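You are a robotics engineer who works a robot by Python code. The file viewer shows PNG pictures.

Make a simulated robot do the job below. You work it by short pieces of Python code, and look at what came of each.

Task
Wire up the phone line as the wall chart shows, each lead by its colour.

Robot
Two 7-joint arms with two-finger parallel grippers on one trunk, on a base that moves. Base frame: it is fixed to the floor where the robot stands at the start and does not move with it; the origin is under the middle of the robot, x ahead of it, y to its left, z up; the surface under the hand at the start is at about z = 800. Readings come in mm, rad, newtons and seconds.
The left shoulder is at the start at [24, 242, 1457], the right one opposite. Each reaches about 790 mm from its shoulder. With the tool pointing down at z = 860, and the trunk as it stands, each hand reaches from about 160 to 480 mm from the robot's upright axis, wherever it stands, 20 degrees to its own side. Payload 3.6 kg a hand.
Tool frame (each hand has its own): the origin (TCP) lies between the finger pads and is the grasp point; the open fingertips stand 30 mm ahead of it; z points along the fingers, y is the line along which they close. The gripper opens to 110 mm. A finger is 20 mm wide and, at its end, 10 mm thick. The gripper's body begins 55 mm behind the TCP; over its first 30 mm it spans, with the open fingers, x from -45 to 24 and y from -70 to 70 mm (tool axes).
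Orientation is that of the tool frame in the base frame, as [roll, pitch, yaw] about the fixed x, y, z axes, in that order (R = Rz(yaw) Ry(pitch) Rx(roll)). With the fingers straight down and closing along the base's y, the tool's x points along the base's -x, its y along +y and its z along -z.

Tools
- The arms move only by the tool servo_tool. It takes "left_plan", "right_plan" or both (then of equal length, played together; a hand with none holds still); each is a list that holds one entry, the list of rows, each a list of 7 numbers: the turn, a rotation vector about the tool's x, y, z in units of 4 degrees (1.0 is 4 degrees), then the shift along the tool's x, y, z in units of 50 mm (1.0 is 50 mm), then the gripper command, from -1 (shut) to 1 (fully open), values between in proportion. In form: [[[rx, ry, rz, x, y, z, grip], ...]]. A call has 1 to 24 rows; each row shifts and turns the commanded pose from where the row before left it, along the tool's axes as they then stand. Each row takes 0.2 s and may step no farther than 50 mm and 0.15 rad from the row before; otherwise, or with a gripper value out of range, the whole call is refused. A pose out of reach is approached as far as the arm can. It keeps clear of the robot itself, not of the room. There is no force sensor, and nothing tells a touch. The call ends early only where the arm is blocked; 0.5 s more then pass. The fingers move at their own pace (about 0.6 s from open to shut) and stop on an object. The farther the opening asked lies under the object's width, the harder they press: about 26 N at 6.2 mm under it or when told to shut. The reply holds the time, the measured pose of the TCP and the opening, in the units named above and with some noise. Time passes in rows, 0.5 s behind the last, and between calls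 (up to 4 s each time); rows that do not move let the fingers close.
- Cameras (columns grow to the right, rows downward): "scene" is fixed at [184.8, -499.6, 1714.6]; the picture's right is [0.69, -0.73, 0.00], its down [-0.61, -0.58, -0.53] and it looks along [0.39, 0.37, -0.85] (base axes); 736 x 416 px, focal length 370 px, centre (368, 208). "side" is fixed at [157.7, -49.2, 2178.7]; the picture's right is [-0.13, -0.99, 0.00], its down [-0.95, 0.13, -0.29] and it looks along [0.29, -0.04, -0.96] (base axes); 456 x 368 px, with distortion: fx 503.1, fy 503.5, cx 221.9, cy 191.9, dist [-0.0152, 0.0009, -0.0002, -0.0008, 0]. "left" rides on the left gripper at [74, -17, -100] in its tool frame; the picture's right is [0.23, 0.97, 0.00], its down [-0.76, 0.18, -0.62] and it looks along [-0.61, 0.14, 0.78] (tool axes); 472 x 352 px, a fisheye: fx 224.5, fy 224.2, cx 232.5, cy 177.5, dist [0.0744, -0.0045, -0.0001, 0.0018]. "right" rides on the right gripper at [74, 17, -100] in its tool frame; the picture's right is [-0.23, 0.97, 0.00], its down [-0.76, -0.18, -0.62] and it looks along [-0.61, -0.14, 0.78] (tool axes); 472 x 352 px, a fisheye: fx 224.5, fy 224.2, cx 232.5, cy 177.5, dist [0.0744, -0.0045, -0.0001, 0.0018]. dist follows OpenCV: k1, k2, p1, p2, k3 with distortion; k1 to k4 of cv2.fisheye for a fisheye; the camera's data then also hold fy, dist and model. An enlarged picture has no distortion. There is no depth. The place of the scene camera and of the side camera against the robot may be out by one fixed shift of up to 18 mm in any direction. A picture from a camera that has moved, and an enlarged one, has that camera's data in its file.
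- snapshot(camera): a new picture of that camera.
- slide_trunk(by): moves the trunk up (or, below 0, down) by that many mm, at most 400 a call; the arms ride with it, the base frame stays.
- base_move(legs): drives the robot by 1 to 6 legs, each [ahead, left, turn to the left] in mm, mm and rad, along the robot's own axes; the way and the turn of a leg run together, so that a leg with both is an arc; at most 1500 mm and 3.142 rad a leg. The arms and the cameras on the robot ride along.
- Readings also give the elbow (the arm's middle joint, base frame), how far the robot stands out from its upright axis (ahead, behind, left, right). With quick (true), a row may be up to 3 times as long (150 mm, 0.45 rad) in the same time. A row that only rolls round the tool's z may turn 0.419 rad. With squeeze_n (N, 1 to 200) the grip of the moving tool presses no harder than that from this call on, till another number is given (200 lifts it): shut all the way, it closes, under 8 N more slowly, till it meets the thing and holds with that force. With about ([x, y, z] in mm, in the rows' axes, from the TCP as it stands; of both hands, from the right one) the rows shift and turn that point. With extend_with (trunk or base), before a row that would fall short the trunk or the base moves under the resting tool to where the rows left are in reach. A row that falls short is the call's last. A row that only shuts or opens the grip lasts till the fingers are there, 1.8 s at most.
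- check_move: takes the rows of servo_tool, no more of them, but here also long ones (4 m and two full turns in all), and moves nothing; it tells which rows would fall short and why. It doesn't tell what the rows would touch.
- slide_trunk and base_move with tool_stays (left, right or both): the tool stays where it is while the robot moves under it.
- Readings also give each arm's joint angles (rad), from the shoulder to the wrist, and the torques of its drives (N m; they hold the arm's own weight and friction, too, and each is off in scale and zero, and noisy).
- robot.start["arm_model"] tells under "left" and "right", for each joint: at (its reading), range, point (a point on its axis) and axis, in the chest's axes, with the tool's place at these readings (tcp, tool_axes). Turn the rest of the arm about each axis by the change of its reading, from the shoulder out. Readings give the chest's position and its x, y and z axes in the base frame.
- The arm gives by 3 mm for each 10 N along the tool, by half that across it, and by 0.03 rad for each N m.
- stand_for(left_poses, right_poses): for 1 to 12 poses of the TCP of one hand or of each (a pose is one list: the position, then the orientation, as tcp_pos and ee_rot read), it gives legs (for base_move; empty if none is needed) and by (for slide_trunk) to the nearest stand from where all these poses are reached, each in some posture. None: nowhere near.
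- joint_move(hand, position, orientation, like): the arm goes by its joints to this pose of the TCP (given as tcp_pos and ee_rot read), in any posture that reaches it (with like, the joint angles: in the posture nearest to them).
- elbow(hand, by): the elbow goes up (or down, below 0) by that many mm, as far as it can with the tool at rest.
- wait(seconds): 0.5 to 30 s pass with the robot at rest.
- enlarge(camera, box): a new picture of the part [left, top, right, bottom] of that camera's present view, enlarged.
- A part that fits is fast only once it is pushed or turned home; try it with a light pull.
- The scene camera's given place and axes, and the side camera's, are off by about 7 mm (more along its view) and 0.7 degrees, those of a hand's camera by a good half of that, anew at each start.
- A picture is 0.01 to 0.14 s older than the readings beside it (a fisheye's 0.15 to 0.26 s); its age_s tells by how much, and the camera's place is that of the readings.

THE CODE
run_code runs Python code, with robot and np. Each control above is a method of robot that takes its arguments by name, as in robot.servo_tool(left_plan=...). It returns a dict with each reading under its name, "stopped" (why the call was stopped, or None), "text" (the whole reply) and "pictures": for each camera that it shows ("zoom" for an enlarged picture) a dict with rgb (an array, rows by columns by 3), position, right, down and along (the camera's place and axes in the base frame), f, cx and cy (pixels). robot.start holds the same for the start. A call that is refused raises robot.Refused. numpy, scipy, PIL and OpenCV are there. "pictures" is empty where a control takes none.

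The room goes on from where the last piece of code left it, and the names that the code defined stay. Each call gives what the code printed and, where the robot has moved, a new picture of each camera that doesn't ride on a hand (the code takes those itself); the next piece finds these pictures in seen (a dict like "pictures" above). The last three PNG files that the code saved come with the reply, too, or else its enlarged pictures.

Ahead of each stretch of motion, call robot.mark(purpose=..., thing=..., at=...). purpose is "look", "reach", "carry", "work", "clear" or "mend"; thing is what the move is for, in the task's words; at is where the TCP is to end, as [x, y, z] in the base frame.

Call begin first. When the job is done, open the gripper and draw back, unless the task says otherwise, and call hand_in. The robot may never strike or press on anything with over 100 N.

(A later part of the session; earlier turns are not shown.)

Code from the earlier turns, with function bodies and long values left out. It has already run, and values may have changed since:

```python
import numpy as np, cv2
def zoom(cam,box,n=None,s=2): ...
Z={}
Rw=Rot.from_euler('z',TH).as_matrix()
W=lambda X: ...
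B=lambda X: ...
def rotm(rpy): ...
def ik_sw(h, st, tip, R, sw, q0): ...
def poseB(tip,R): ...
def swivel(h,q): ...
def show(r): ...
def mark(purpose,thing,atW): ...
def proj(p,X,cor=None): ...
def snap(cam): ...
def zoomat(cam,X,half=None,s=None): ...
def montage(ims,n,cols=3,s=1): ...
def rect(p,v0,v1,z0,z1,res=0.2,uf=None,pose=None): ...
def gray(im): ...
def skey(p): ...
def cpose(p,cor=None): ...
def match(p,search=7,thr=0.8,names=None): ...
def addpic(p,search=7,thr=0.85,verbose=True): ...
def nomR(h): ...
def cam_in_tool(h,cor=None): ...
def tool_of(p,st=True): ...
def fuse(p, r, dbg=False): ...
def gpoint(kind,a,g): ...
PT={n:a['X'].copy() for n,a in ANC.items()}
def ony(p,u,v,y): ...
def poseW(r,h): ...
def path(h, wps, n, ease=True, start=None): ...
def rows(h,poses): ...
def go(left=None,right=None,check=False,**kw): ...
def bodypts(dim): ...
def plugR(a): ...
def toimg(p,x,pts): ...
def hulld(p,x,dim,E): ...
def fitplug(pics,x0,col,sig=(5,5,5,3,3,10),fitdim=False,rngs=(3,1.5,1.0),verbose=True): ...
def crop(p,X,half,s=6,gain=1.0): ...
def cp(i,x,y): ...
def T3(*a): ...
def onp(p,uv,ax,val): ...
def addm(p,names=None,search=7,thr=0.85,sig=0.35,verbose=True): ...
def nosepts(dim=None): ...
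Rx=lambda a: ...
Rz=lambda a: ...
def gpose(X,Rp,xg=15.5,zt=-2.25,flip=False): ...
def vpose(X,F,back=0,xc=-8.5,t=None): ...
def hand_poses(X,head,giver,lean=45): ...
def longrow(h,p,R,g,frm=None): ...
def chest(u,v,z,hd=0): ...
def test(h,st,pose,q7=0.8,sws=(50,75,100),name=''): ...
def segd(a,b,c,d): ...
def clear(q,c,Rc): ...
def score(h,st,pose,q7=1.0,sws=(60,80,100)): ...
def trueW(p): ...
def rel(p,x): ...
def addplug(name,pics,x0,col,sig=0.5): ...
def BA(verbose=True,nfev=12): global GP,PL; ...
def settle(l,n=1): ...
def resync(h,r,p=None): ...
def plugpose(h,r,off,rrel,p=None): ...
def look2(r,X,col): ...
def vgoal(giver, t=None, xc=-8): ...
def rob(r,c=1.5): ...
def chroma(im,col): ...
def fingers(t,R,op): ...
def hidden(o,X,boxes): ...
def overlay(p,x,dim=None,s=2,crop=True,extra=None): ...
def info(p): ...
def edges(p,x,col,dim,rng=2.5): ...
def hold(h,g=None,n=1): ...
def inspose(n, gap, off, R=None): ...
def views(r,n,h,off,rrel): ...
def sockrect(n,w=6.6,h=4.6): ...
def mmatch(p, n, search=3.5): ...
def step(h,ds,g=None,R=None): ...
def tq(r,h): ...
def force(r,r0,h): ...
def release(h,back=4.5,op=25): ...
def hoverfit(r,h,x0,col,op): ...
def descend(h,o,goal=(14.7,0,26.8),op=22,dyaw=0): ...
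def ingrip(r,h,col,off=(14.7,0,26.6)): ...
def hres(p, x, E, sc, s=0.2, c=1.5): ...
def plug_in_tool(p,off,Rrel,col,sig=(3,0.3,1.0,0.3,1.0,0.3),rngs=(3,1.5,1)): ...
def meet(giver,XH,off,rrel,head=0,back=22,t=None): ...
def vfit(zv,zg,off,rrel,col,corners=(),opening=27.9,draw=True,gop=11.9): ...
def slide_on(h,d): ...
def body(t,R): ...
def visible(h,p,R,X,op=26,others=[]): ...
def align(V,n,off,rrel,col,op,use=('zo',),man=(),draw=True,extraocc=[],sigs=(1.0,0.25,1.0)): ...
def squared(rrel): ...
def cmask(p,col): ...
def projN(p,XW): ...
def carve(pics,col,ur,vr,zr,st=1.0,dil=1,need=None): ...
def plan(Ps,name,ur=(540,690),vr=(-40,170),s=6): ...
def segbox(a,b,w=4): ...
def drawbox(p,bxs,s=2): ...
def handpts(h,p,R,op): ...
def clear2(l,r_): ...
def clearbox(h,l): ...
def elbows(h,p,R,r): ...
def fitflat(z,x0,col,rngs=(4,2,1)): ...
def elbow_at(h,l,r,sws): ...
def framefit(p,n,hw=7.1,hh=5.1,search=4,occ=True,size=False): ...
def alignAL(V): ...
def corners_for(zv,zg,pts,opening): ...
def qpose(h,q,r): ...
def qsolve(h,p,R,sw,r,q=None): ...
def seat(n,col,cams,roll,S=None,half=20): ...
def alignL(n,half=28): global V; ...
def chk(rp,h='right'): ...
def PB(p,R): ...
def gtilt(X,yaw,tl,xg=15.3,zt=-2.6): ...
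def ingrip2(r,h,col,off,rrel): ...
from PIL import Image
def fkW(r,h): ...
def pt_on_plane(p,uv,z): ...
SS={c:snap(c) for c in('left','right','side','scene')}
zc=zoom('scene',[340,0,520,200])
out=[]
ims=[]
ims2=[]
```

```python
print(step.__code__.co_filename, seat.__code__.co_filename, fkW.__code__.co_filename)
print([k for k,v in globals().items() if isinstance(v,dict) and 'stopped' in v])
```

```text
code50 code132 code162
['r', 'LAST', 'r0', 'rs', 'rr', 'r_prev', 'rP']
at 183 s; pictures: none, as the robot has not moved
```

```python
import linecache
last={}
for k,p in Z.items():
    if p['cam'] in('left','right'):
        t0,R0_=tool_of(p,False); w=W(t0); Rw_=Rw.T@R0_
        key=tuple(w.round(2))
        if last.get(p['cam'])==key: continue
        last[p['cam']]=key
        if w[0]>640 and w[2]<880:
            print(k,p['cam'],w.round(1),'tilt %.2f'%np.degrees(np.arctan2(Rw_[0,2],np.hypot(Rw_[1,2],Rw_[2,2]))),'roll %.1f'%np.degrees(np.arctan2(Rw_[1,2],-Rw_[2,2])))
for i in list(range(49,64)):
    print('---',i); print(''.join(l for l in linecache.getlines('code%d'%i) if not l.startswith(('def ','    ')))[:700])
```

```text
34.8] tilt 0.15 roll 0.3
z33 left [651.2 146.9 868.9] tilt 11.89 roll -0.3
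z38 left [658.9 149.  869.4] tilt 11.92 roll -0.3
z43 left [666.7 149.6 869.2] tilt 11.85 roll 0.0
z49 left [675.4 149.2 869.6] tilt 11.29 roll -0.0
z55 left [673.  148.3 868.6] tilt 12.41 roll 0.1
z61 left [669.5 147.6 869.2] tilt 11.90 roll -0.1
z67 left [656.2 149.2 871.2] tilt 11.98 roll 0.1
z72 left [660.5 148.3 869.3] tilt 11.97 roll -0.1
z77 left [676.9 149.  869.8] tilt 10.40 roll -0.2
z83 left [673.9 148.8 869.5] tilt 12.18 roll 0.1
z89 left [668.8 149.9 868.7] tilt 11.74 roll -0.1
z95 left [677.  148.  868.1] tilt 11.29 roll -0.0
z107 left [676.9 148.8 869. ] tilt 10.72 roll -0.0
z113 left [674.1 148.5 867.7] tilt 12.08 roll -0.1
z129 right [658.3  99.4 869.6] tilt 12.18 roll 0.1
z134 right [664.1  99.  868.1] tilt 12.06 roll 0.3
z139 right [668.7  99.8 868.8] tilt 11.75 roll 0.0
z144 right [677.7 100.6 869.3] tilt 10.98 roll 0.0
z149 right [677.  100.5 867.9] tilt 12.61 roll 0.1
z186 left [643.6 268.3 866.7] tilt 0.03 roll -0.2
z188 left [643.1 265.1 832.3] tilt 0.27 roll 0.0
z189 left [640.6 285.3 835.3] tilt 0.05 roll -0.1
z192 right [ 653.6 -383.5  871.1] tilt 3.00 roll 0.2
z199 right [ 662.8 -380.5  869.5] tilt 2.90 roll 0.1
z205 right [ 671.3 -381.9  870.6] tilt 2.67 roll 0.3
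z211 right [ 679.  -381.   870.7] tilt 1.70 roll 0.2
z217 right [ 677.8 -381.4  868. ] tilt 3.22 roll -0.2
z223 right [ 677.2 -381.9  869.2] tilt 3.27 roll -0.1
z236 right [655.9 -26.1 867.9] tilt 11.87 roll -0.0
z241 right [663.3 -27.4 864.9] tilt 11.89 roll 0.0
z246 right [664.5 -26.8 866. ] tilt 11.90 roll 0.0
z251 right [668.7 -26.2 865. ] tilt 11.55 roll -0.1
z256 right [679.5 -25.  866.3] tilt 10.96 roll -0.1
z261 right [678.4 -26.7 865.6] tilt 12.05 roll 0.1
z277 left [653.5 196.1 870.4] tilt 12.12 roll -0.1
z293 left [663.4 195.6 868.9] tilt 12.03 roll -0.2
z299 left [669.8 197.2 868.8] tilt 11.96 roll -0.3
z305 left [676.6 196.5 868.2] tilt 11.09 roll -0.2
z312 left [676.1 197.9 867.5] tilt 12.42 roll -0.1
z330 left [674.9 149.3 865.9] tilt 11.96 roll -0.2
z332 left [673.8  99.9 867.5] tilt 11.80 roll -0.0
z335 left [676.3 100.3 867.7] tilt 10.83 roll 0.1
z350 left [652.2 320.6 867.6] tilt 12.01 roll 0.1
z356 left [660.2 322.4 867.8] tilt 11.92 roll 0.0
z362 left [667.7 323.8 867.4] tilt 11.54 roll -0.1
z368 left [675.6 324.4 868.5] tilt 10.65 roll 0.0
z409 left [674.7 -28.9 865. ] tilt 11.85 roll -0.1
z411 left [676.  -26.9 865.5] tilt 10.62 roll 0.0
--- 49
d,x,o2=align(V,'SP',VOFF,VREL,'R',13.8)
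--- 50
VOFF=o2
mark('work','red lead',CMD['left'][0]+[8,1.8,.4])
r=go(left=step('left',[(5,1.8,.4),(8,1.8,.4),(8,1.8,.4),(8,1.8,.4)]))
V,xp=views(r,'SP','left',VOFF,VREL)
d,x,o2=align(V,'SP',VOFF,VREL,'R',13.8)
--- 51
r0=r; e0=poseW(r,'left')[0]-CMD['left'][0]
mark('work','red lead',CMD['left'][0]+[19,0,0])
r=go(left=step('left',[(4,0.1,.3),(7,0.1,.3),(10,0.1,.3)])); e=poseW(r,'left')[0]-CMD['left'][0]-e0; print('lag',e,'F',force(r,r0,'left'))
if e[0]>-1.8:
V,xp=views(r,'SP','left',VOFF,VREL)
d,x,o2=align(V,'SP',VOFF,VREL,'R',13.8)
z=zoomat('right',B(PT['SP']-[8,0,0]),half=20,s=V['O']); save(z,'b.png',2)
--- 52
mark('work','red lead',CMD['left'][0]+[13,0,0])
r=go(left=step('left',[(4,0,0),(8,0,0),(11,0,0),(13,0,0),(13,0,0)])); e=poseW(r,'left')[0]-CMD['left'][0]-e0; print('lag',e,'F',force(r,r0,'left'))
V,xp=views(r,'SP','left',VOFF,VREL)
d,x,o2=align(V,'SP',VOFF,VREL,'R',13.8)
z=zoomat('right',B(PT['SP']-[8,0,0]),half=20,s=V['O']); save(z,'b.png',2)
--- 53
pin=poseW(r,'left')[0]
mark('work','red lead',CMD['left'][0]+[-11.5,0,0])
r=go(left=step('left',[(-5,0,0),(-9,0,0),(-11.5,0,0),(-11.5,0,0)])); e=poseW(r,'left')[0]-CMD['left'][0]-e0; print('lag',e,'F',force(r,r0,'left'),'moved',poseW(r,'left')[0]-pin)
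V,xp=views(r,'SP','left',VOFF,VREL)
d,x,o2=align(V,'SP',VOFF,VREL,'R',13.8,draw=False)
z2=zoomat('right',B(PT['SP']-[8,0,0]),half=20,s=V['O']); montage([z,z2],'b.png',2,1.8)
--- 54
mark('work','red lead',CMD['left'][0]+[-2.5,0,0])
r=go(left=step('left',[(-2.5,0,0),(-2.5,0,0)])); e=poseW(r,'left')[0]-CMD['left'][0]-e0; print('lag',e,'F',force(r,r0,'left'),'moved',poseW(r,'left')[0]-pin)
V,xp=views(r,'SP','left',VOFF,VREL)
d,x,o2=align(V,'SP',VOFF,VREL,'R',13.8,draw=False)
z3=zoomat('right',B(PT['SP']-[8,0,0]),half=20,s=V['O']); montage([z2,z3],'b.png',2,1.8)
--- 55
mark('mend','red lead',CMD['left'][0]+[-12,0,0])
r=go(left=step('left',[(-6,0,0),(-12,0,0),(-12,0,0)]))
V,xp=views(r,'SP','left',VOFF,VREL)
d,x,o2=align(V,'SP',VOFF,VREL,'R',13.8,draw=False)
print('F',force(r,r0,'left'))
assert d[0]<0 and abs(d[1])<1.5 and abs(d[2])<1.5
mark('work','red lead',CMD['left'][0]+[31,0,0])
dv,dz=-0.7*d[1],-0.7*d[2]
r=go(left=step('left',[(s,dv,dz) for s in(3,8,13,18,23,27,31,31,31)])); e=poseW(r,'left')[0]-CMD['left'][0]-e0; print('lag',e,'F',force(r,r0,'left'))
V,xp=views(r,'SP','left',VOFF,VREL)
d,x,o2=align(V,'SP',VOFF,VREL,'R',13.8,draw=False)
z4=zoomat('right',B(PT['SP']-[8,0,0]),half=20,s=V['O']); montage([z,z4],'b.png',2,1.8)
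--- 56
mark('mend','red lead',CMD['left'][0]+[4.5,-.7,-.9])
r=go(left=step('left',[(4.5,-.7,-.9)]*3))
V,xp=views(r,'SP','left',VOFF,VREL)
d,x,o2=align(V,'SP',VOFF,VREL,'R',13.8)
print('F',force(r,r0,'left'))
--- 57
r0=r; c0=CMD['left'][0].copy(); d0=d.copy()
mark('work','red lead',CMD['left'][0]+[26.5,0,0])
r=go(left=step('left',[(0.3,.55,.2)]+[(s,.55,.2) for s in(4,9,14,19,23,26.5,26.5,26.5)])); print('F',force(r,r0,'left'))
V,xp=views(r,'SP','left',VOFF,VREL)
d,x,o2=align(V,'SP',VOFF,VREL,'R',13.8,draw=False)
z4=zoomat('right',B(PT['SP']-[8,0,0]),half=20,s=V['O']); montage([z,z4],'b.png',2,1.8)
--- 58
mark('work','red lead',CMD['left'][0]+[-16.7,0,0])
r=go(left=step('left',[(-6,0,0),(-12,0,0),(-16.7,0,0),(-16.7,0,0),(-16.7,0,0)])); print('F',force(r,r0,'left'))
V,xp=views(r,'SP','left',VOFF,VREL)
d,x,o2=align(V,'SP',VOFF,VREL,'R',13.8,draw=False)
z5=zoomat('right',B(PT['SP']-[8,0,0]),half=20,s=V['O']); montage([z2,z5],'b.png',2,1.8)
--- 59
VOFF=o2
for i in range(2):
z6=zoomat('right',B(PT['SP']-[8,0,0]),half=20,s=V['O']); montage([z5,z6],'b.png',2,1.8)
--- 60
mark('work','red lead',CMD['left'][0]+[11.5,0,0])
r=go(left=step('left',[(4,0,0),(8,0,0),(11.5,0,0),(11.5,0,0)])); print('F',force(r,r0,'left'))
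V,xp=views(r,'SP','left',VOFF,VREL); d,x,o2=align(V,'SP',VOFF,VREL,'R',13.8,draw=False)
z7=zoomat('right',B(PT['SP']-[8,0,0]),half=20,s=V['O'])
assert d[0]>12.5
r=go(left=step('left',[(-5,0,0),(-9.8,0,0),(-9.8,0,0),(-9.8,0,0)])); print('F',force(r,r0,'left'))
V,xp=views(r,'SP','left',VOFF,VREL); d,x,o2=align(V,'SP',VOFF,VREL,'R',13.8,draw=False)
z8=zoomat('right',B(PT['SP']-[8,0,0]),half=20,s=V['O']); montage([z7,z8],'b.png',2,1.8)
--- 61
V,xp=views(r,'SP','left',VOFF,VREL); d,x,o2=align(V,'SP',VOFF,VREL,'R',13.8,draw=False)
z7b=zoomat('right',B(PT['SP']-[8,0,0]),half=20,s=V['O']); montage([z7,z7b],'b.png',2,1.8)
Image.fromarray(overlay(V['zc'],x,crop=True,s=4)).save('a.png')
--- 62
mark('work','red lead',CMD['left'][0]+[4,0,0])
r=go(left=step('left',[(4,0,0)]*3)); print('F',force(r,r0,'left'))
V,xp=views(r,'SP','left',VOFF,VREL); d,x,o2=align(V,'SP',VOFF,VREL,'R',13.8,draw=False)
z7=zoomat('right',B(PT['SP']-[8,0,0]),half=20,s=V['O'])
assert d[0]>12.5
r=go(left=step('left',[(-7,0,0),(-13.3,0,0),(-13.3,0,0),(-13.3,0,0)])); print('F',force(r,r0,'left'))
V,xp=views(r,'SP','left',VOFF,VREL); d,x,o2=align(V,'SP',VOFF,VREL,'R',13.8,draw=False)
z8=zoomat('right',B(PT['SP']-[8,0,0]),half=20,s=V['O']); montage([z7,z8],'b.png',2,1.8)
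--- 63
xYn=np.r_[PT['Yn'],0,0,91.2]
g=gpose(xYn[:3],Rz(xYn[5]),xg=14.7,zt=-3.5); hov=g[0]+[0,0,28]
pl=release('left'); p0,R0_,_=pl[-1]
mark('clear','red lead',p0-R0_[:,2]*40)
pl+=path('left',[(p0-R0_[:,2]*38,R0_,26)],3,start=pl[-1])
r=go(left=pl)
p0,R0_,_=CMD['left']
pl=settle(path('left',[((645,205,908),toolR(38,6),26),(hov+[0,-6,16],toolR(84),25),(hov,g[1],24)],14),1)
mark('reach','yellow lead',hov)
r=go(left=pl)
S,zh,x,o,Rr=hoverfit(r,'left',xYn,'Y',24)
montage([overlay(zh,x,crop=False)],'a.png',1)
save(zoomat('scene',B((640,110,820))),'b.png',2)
at 183 s; pictures: none, as the robot has not moved
```

Request:
hand_in()

```text
Handed in.
```

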